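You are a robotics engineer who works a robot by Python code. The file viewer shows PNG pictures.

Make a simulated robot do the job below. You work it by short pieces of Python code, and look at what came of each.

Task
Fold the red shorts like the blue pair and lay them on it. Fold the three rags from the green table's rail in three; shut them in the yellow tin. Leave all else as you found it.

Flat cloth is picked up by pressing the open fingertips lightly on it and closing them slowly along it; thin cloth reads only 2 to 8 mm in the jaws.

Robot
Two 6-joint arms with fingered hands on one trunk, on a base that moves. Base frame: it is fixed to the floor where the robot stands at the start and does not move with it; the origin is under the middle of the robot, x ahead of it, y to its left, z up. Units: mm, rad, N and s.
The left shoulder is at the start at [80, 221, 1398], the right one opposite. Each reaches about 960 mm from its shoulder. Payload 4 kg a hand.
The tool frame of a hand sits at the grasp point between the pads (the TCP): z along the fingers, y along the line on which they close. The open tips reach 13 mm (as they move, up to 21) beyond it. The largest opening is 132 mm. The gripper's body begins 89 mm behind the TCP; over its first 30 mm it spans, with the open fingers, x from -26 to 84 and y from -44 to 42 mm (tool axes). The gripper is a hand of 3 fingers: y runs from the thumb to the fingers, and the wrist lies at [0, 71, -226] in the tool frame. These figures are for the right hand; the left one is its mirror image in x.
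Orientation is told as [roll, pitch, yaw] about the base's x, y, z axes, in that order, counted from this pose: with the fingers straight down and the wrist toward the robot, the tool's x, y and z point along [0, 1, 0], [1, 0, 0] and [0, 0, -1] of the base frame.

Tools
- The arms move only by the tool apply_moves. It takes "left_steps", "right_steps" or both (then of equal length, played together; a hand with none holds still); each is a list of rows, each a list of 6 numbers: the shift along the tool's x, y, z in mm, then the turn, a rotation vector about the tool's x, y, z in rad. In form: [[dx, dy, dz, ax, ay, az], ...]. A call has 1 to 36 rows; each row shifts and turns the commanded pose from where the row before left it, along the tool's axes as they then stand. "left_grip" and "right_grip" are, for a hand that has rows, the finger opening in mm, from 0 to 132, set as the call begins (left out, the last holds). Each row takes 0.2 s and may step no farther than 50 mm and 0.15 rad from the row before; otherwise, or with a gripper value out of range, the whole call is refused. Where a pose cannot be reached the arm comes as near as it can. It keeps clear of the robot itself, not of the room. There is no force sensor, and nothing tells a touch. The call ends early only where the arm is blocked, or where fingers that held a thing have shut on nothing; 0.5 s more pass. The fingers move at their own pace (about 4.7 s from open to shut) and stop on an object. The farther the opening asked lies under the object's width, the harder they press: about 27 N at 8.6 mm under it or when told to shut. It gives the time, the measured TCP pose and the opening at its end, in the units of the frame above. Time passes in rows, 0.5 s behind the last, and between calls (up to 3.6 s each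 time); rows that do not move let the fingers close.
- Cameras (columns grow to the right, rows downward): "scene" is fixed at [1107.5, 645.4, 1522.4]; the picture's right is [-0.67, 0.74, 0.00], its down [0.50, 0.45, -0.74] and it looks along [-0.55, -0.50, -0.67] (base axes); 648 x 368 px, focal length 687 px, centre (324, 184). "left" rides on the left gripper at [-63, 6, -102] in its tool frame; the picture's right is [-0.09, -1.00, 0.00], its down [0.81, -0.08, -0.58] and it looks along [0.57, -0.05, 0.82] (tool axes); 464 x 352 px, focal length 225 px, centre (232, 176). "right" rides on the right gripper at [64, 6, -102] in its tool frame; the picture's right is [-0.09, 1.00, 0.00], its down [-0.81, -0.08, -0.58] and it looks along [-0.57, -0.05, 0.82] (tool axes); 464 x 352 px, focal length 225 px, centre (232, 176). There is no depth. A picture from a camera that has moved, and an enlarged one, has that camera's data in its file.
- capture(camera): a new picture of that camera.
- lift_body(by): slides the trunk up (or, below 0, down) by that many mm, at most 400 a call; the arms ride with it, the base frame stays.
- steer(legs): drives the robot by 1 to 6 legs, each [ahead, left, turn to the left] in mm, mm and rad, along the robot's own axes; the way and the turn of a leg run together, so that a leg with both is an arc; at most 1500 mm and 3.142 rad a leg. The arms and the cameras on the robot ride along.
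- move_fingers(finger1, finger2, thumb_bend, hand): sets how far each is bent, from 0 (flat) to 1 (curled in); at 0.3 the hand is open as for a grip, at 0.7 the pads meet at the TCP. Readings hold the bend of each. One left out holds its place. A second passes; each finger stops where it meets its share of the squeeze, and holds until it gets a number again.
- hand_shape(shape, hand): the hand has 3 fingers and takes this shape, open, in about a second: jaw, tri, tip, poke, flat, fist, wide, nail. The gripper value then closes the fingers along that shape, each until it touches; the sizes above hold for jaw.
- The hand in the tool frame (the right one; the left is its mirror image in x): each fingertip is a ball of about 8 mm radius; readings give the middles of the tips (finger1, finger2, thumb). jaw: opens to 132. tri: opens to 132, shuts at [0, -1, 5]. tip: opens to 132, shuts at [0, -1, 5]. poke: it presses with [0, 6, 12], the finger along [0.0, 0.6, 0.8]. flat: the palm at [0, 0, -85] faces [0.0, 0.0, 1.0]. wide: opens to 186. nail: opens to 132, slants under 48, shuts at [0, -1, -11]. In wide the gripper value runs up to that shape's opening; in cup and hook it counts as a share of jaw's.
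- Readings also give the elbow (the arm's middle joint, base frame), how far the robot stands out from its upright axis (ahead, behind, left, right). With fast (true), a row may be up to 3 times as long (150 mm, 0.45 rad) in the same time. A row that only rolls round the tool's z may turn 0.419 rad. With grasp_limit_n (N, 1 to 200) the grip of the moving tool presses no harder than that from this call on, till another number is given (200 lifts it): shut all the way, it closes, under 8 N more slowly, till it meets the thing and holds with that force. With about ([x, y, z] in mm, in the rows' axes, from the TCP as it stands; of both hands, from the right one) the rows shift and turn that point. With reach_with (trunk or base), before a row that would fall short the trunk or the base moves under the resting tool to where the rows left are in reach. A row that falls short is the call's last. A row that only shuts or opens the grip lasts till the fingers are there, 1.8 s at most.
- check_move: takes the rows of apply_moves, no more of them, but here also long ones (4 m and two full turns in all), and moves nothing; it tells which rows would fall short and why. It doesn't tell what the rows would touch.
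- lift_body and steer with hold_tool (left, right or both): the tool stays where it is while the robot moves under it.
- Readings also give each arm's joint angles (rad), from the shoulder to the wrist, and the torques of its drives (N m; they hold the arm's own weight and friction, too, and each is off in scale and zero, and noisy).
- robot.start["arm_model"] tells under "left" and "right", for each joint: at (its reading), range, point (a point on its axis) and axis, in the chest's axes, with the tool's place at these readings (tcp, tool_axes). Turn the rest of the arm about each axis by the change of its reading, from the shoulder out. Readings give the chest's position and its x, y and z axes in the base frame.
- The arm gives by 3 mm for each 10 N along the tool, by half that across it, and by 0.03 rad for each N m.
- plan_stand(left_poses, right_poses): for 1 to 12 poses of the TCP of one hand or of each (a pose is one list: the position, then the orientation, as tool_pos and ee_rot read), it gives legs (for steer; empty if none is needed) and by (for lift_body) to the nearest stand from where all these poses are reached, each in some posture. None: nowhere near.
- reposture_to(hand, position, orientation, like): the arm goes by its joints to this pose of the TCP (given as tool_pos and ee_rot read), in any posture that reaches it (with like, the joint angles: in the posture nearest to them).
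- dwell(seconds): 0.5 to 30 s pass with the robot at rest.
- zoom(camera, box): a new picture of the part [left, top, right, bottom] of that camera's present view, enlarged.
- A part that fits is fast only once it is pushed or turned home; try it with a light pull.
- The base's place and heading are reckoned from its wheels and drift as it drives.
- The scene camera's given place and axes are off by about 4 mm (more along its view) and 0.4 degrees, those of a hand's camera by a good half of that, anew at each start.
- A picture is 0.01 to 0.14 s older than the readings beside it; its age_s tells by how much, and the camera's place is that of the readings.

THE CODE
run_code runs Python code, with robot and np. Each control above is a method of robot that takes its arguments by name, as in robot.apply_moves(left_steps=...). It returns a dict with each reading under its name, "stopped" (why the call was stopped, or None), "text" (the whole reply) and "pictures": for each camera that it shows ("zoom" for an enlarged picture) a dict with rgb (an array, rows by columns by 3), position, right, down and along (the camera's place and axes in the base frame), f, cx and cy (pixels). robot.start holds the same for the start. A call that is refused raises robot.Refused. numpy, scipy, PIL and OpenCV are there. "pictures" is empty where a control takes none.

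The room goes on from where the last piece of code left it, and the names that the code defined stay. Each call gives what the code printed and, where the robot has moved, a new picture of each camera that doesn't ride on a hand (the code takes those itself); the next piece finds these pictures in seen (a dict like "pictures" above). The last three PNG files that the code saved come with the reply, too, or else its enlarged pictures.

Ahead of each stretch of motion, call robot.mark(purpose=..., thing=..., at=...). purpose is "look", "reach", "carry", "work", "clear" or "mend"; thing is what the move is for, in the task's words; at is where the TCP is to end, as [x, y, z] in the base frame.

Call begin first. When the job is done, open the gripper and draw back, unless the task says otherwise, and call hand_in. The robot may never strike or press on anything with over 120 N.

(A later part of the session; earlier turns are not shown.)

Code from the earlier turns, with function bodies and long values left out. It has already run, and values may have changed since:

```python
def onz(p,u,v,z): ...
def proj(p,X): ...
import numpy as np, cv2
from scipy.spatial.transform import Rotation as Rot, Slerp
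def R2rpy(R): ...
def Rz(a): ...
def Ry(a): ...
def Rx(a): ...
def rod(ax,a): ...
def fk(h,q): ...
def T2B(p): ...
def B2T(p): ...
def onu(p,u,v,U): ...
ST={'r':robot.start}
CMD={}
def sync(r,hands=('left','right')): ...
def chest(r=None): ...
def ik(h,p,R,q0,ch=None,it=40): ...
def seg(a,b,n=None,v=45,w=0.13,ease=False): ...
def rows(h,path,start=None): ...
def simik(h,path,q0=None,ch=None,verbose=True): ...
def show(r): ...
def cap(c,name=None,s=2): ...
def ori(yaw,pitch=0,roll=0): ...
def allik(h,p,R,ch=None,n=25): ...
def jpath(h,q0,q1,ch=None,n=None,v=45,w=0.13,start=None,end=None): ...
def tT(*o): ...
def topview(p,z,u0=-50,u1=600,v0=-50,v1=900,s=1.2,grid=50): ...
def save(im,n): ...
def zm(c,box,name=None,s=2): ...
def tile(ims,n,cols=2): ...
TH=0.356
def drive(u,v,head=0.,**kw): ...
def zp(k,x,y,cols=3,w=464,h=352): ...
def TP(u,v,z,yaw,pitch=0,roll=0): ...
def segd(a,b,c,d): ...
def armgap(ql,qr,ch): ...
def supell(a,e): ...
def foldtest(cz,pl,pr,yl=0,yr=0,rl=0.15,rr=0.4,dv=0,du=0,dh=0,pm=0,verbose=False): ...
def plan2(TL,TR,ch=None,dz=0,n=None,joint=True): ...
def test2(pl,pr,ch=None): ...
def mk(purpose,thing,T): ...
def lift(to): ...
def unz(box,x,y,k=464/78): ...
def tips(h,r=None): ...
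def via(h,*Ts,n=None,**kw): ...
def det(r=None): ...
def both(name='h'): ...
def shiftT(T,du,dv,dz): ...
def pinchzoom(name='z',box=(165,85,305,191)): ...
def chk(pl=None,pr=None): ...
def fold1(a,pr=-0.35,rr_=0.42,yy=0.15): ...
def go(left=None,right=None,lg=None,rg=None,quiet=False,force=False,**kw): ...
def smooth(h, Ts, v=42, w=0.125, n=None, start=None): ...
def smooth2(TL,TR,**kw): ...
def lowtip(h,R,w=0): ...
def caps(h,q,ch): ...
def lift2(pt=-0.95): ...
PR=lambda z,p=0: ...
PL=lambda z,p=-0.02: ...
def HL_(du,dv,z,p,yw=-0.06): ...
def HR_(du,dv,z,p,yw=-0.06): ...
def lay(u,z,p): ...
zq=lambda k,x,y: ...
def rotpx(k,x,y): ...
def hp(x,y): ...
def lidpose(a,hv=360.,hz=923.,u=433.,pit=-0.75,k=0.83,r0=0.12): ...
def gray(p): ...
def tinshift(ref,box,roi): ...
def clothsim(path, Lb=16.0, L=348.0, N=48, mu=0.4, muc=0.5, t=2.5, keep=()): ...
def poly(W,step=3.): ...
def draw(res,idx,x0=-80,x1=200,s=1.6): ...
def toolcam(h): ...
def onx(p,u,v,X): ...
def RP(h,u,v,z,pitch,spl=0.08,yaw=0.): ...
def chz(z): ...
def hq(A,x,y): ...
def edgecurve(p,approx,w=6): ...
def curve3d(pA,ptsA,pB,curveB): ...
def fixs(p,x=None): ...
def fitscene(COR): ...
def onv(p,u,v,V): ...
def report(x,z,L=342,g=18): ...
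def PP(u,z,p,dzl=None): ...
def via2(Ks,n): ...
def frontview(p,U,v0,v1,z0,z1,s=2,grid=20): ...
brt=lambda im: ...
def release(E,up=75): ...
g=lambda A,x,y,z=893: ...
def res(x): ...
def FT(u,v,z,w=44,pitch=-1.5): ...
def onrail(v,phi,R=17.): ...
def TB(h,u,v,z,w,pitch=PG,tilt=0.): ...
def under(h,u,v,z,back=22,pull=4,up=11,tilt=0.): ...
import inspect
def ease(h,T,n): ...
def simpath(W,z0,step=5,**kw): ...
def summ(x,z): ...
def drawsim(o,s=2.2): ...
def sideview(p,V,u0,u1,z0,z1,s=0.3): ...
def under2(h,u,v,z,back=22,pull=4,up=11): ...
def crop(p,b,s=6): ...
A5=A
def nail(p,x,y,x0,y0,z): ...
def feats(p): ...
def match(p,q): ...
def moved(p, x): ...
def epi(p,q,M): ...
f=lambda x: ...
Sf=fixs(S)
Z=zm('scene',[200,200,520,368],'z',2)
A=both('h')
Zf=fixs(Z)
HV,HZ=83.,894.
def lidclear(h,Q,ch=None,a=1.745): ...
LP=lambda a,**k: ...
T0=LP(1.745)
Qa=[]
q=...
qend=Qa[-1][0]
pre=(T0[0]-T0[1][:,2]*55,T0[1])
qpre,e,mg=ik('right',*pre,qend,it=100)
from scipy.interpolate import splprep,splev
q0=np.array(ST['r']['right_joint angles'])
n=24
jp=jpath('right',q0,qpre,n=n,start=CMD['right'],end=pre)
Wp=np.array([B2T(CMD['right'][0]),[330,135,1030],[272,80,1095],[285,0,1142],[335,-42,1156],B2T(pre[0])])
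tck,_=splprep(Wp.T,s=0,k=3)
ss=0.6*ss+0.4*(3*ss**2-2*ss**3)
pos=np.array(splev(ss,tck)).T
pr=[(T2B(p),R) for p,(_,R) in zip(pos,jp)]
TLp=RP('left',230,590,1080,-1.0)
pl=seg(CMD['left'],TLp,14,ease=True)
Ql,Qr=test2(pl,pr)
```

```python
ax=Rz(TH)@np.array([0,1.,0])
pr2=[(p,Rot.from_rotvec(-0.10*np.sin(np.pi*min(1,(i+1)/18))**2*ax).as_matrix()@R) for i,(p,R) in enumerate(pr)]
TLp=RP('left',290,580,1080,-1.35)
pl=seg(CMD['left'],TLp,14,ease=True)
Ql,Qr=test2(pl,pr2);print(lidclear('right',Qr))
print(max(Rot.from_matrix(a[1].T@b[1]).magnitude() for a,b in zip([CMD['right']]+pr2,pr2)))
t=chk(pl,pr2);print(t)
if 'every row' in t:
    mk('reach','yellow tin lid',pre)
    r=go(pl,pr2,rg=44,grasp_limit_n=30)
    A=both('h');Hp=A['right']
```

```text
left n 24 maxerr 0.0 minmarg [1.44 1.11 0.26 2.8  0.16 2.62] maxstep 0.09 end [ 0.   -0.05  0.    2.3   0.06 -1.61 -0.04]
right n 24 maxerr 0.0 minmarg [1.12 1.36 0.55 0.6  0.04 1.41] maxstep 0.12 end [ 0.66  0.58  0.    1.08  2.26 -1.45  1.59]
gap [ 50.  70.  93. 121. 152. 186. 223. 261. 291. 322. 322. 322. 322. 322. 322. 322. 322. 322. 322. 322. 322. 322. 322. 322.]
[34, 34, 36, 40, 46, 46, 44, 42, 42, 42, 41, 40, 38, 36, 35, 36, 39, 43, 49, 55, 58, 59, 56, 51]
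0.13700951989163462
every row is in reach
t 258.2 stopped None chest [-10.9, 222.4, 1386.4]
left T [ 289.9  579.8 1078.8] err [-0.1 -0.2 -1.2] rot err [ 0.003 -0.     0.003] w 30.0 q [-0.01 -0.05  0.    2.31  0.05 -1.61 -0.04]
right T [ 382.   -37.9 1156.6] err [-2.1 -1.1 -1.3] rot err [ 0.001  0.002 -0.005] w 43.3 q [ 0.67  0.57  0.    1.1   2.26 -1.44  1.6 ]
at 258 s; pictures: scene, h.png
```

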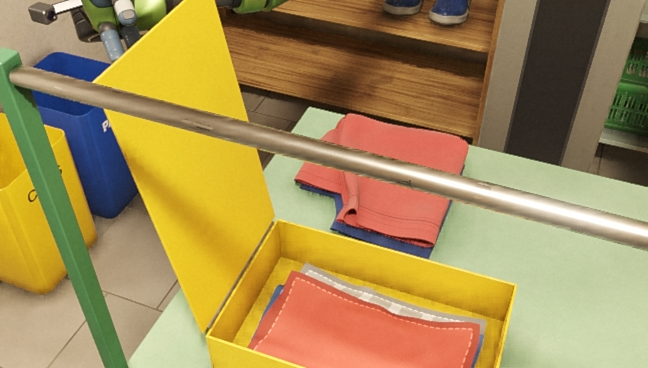

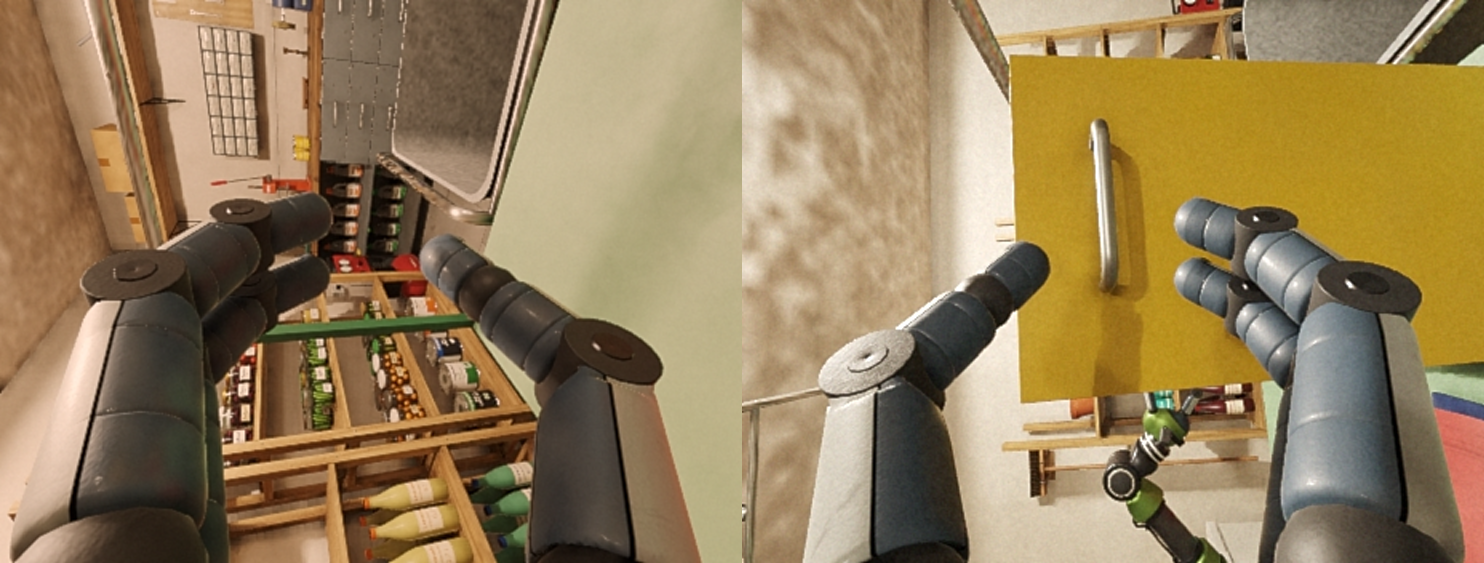

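```python
for V in (3,7,11):
    print(V,[onv(*hq(A,x,y),V).round(1) for x,y in [(1099,122),(1105,200),(1109,288)]])
S=cap('scene');Sf=fixs(S)
print('lid corner',tT((Sf,94,81),hq(A,1010,55)), 'near top',onv(*hq(A,1021,403),23).round(1))
im=cv2.resize(Hp['rgb'],None,fx=2.5,fy=2.5,interpolation=cv2.INTER_CUBIC)
for u in (385,425,465):
    x,y=proj(Hp,T2B([u,7.1,1157.8]))*2.5;cv2.circle(im,(int(x),int(y)),5,(255,0,0),2)
save(im,'hd')
```

```text
3 [array([ 458.9,    3. , 1160.4]), array([ 419.8,    3. , 1160.1]), array([ 378.9,    3. , 1161. ])]
7 [array([ 461.5,    7. , 1160.6]), array([ 421.4,    7. , 1160.3]), array([ 379.4,    7. , 1161.2])]
11 [array([ 464. ,   11. , 1160.8]), array([ 423. ,   11. , 1160.5]), array([ 379.9,   11. , 1161.5])]
lid corner (array([ 518.2,   22.2, 1208.8]), [0.9, 0.9]) near top [ 328.5   23.  1208.9]
at 258 s; pictures: hd.png
```

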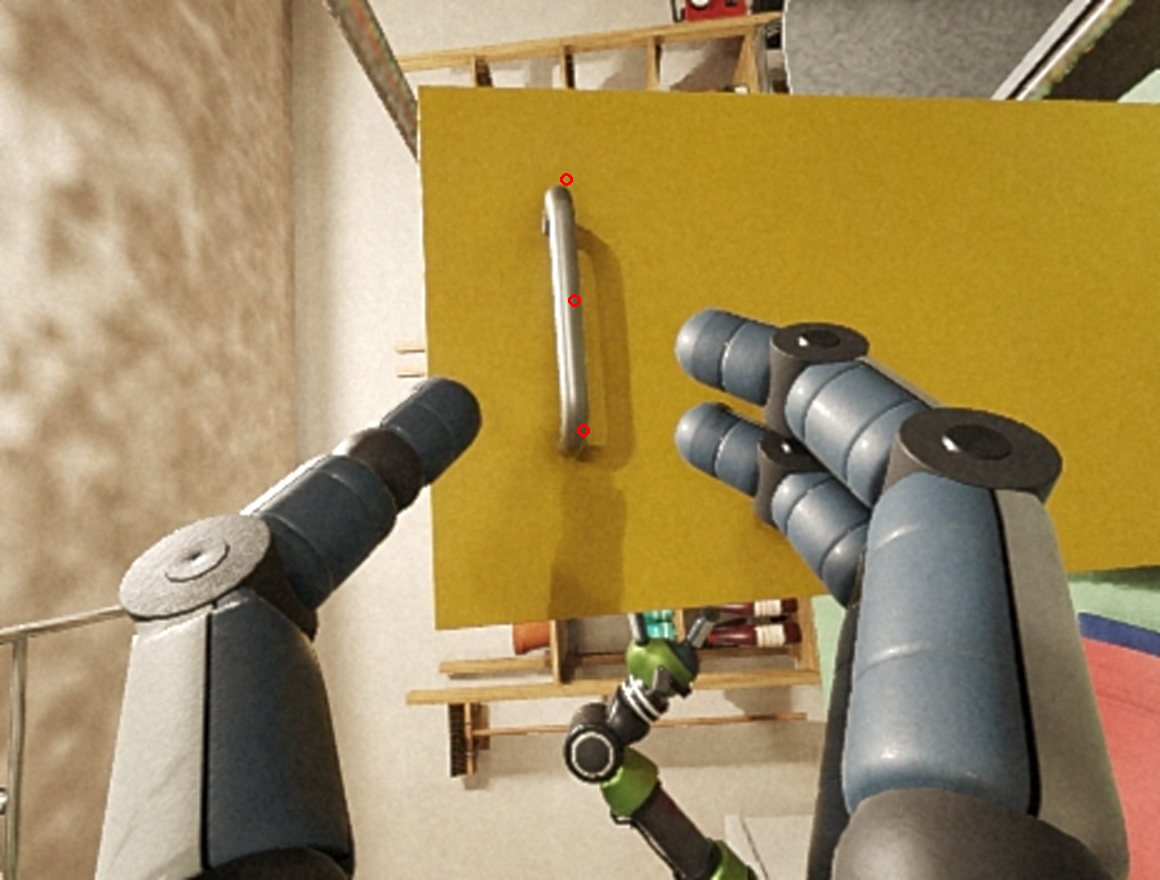

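```python
LP=lambda a,**k:lidpose(a,**{**dict(hv=357.5,hz=923.,u=423.5),**k})
T0=LP(1.745)
mk('reach','yellow tin lid',T0)
r=go(None,via('right',T0,n=[3],ease=True),quiet=True)
r=go(None,[T0]*2+[T0]*7,rg=0);det()
Hp=cap('right','hd',2)
```

```text
t 263.3 stopped None chest [-11.1, 223.1, 1386.4]
left T [ 290.2  580.3 1078.6] err [ 0.2  0.3 -1.4] rot err [ 0.002 -0.     0.003] w 30.0 q [-0.01 -0.05  0.    2.31  0.05 -1.6  -0.04]
right T [ 419.     3.3 1159.5] err [-1.1  0.1  0.2] rot err [-0.002  0.003 -0.009] w 2.7 q [ 0.57  0.59  0.    1.08  2.26 -1.37  1.53]
left tips [[299.2, 567.8, 1100.2], [301.1, 591.9, 1100.2], [288.8, 580.1, 1054.6]] [0.61, 0.61, 0.61] tq [1.11, 6.14, 0.34, 4.51, 0.2, 0.79, 0.08]
right tips [[430.7, -2.3, 1153.8], [411.7, 14.7, 1154.6], [421.2, 5.1, 1168.6]] [0.71, 0.71, 0.68] tq [-1.69, 19.04, -1.48, 4.32, 0.58, -0.27, -0.2]
at 263 s; pictures: scene, hd.png
```

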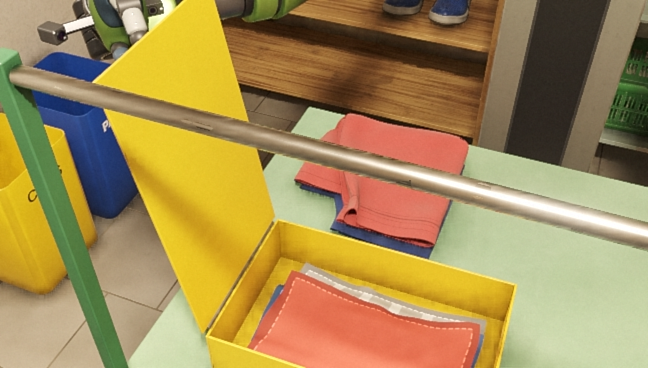

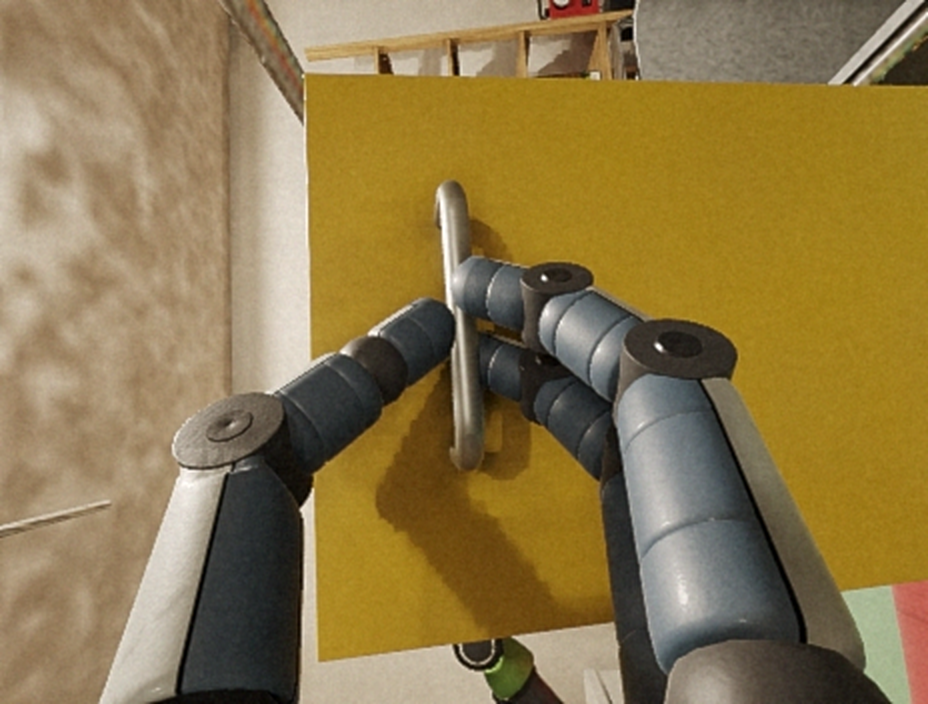

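```python
s=np.linspace(0,1,21)[1:];s=0.3*s+0.7*(3*s**2-2*s**3)
pr=[LP(1.745*(1-x)) for x in s]
test2(None,pr)
mk('work','yellow tin lid',pr[-1])
r=go(None,pr);det()
A=both('h');Z=zm('scene',[200,170,540,368],'z',2)
```

```text
left n 20 maxerr 0.1 minmarg [1.86 1.11 0.27 2.8  0.4  2.96] maxstep 0.00 end [ 0.   -0.04  0.    2.3   0.06 -1.61 -0.04]
right n 20 maxerr 0.2 minmarg [1.31 1.5  0.9  0.63 0.64 1.41] maxstep 0.11 end [-0.23  0.35  0.    1.43  0.76 -0.99  1.39]
gap [322. 322. 322. 322. 322. 322. 322. 322. 322. 322. 291. 264. 239. 218. 199. 185. 175. 170. 167. 167.]
t 268.0 stopped None chest [-11.3, 223.4, 1386.4]
left T [ 290.2  580.5 1078.4] err [ 0.2  0.5 -1.6] rot err [ 0.002 -0.     0.003] w 30.0 q [-0.01 -0.05  0.    2.31  0.05 -1.6  -0.04]
right T [419.9 356.4 927.6] err [-0.2 -0.6  1. ] rot err [ 0.002 -0.009 -0.008] w 2.3 q [-0.22  0.33  0.    1.46  0.75 -0.99  1.4 ]
left tips [[299.1, 568.0, 1100.0], [301.0, 592.2, 1100.0], [288.8, 580.3, 1054.4]] [0.61, 0.61, 0.61] tq [0.77, 6.94, 0.77, 4.76, 0.2, 0.84, 0.06]
right tips [[431.6, 349.0, 932.4], [413.6, 354.5, 915.8], [422.2, 365.7, 926.9]] [0.71, 0.72, 0.69] tq [-5.14, 15.64, -1.66, 4.31, 1.31, -0.37, 0.01]
at 268 s; pictures: scene, h.png, z.png
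```

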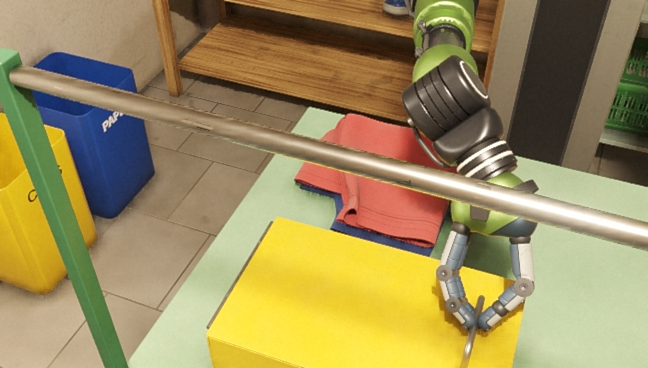

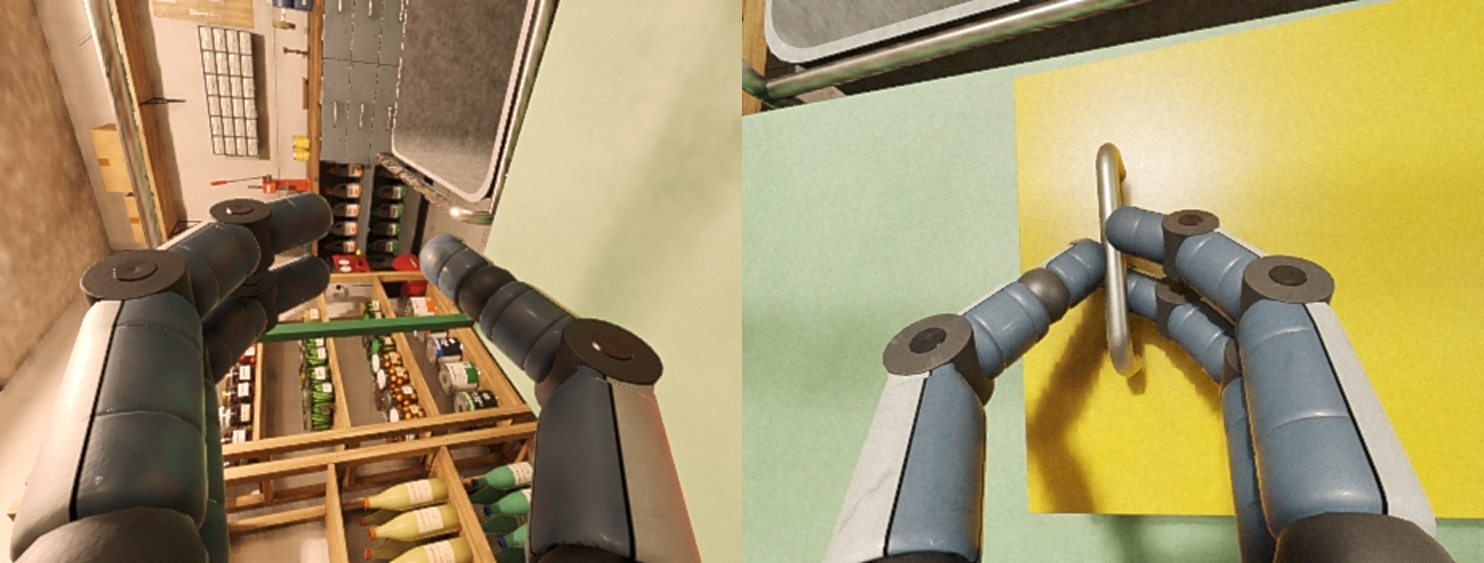

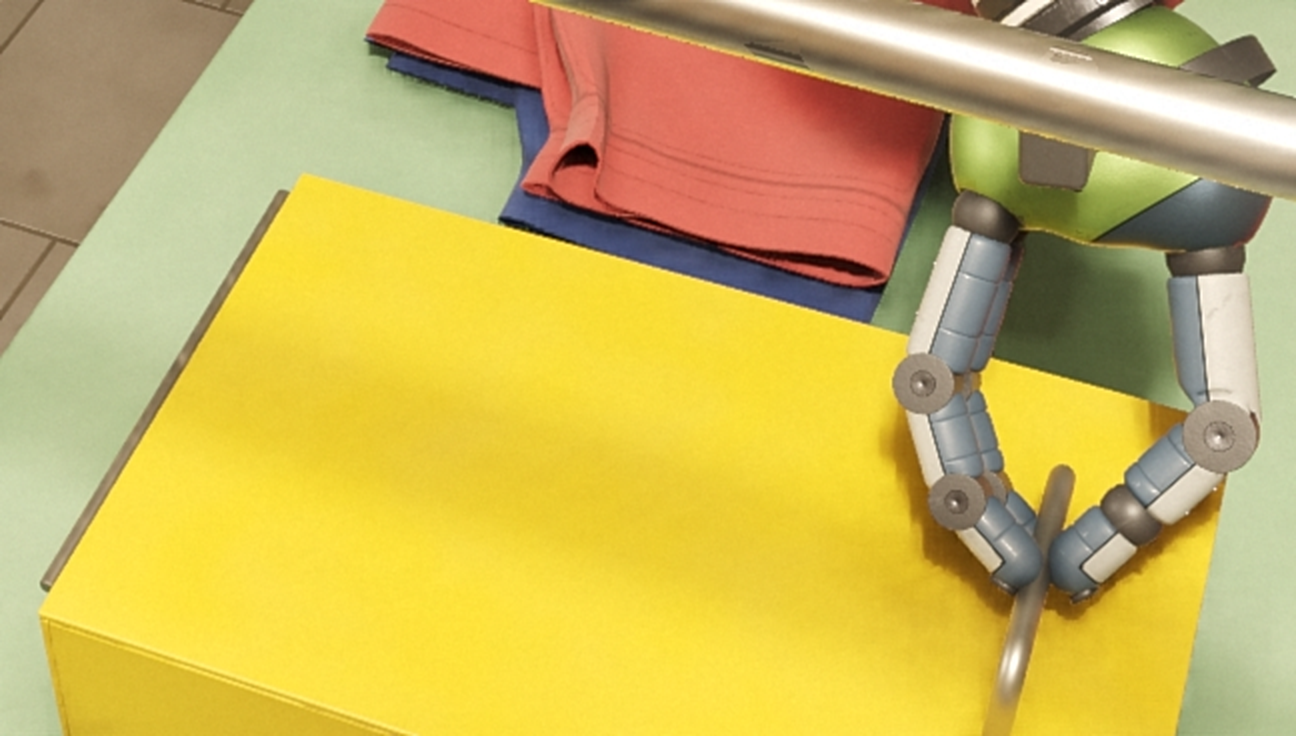

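```python
T=CMD['right']
B1=(T[0]-T[1][:,2]*60,T[1])
B2=(T2B([255,345,1075]),T[1])
mk('clear','yellow tin lid',B2)
pr=[T]*5+smooth('right',[B1,B2],v=36)
test2(None,pr)
r=go(None,pr,rg=50)
A=both('h');Z=zm('scene',[200,90,540,368],'z',2)
```

```text
left n 12 maxerr 0.1 minmarg [1.86 1.11 0.27 2.8  0.4  2.96] maxstep 0.00 end [ 0.   -0.04  0.    2.3   0.06 -1.61 -0.04]
right n 12 maxerr 0.1 minmarg [1.57 1.25 0.31 2.11 0.6  1.19] maxstep 0.14 end [-0.29  0.09  0.    2.25  0.56 -1.41  1.81]
gap [167. 167. 167. 167. 167. 151. 138. 129. 124. 122. 121. 125.]
t 272.6 stopped None chest [-12.2, 223.6, 1386.4]
left T [ 290.1  581.  1078.5] err [ 0.1  1.  -1.5] rot err [ 0.002 -0.     0.003] w 30.0 q [-0.01 -0.05  0.    2.31  0.05 -1.6  -0.04]
right T [ 254.6  345.  1074. ] err [-0.4  0.  -1. ] rot err [ 0.002  0.001 -0.001] w 50.7 q [-0.29  0.08  0.    2.27  0.57 -1.41  1.81]
at 273 s; pictures: scene, h.png, z.png
```

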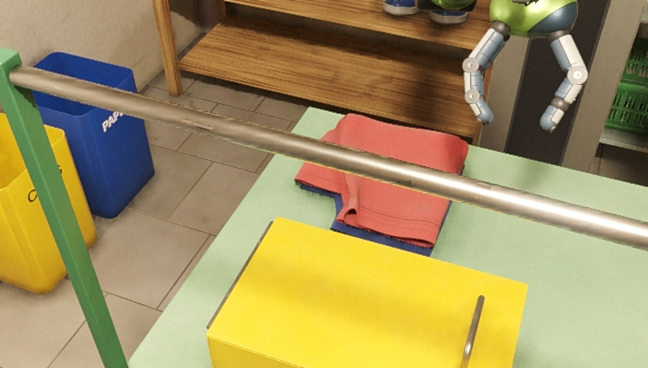

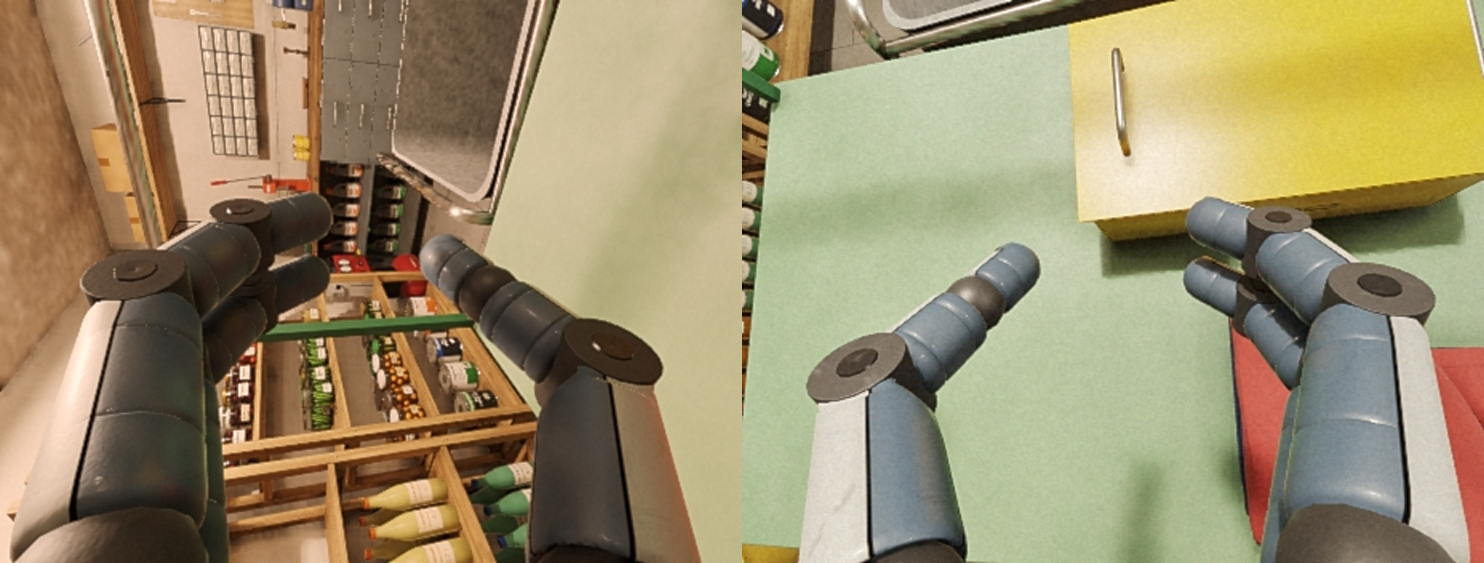

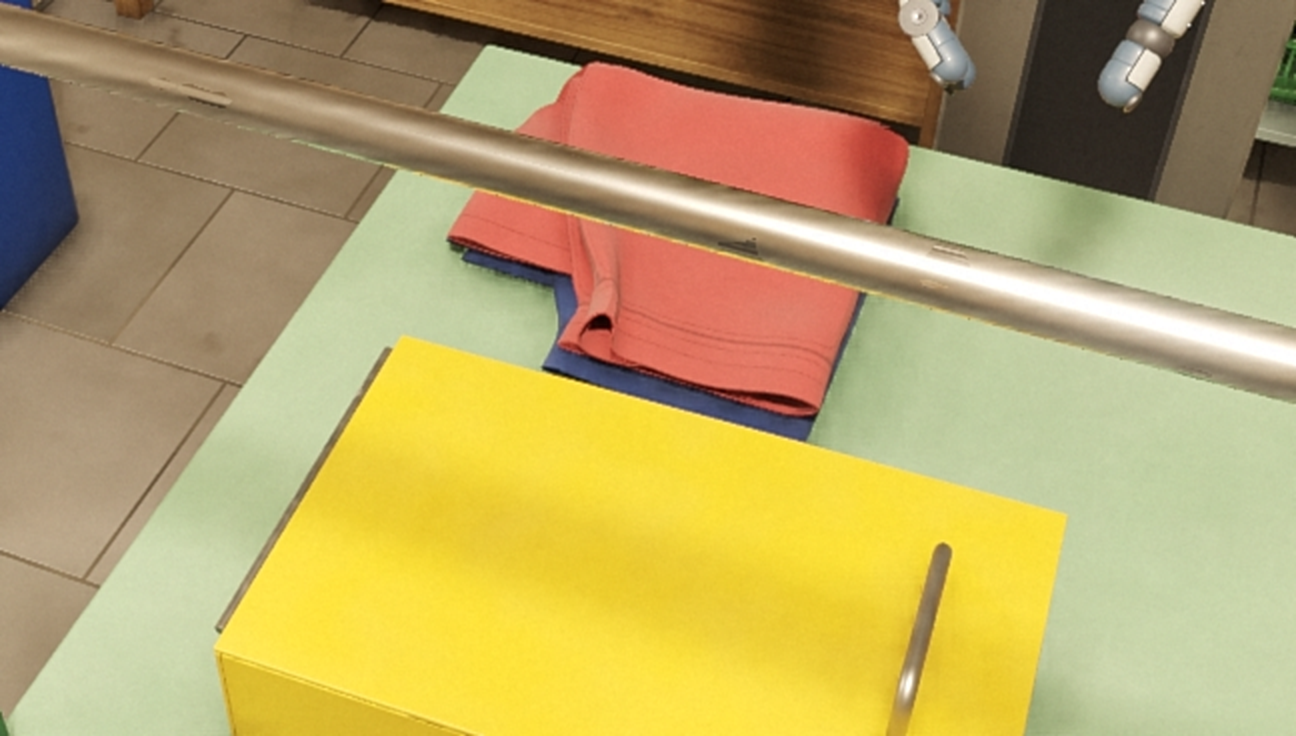

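```python
Zf=fixs(Z)
print('lid near left corner',tT((Zf,1067/2,515/2),hq(A,1079,220)))
print('hinge-side near corner',B2T(onz(Zf,402/2,337/2,896)))
S0=robot.start['pictures']['scene']
print('far right corner start/now',B2T(onz(fixs(S0),271/1.3,444/1.3,896)).round(0),B2T(onz(Zf,215/2,651/2,896)).round(0))
a=zm('right',[195,100,295,176]);b=zm('scene',[195,315,305,368])
tile([cv2.resize(a['rgb'],None,fx=1.5,fy=1.5),b['rgb']],'seam')
```

```text
lid near left corner (array([329.8, 403.6, 897.5]), [0.2, 0.2])
hinge-side near corner [330.088  85.558 896.   ]
far right corner start/now [530.  92. 896.] [524.  86. 896.]
at 273 s; pictures: seam.png
```

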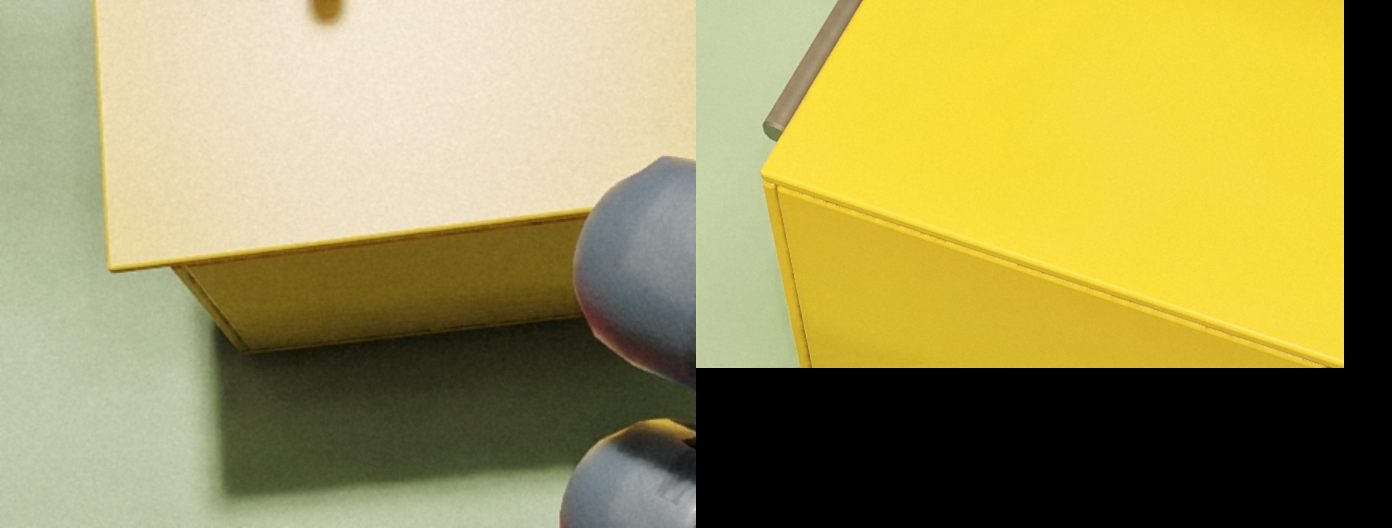

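Request:
hand_in()

```text
Handed in.
```

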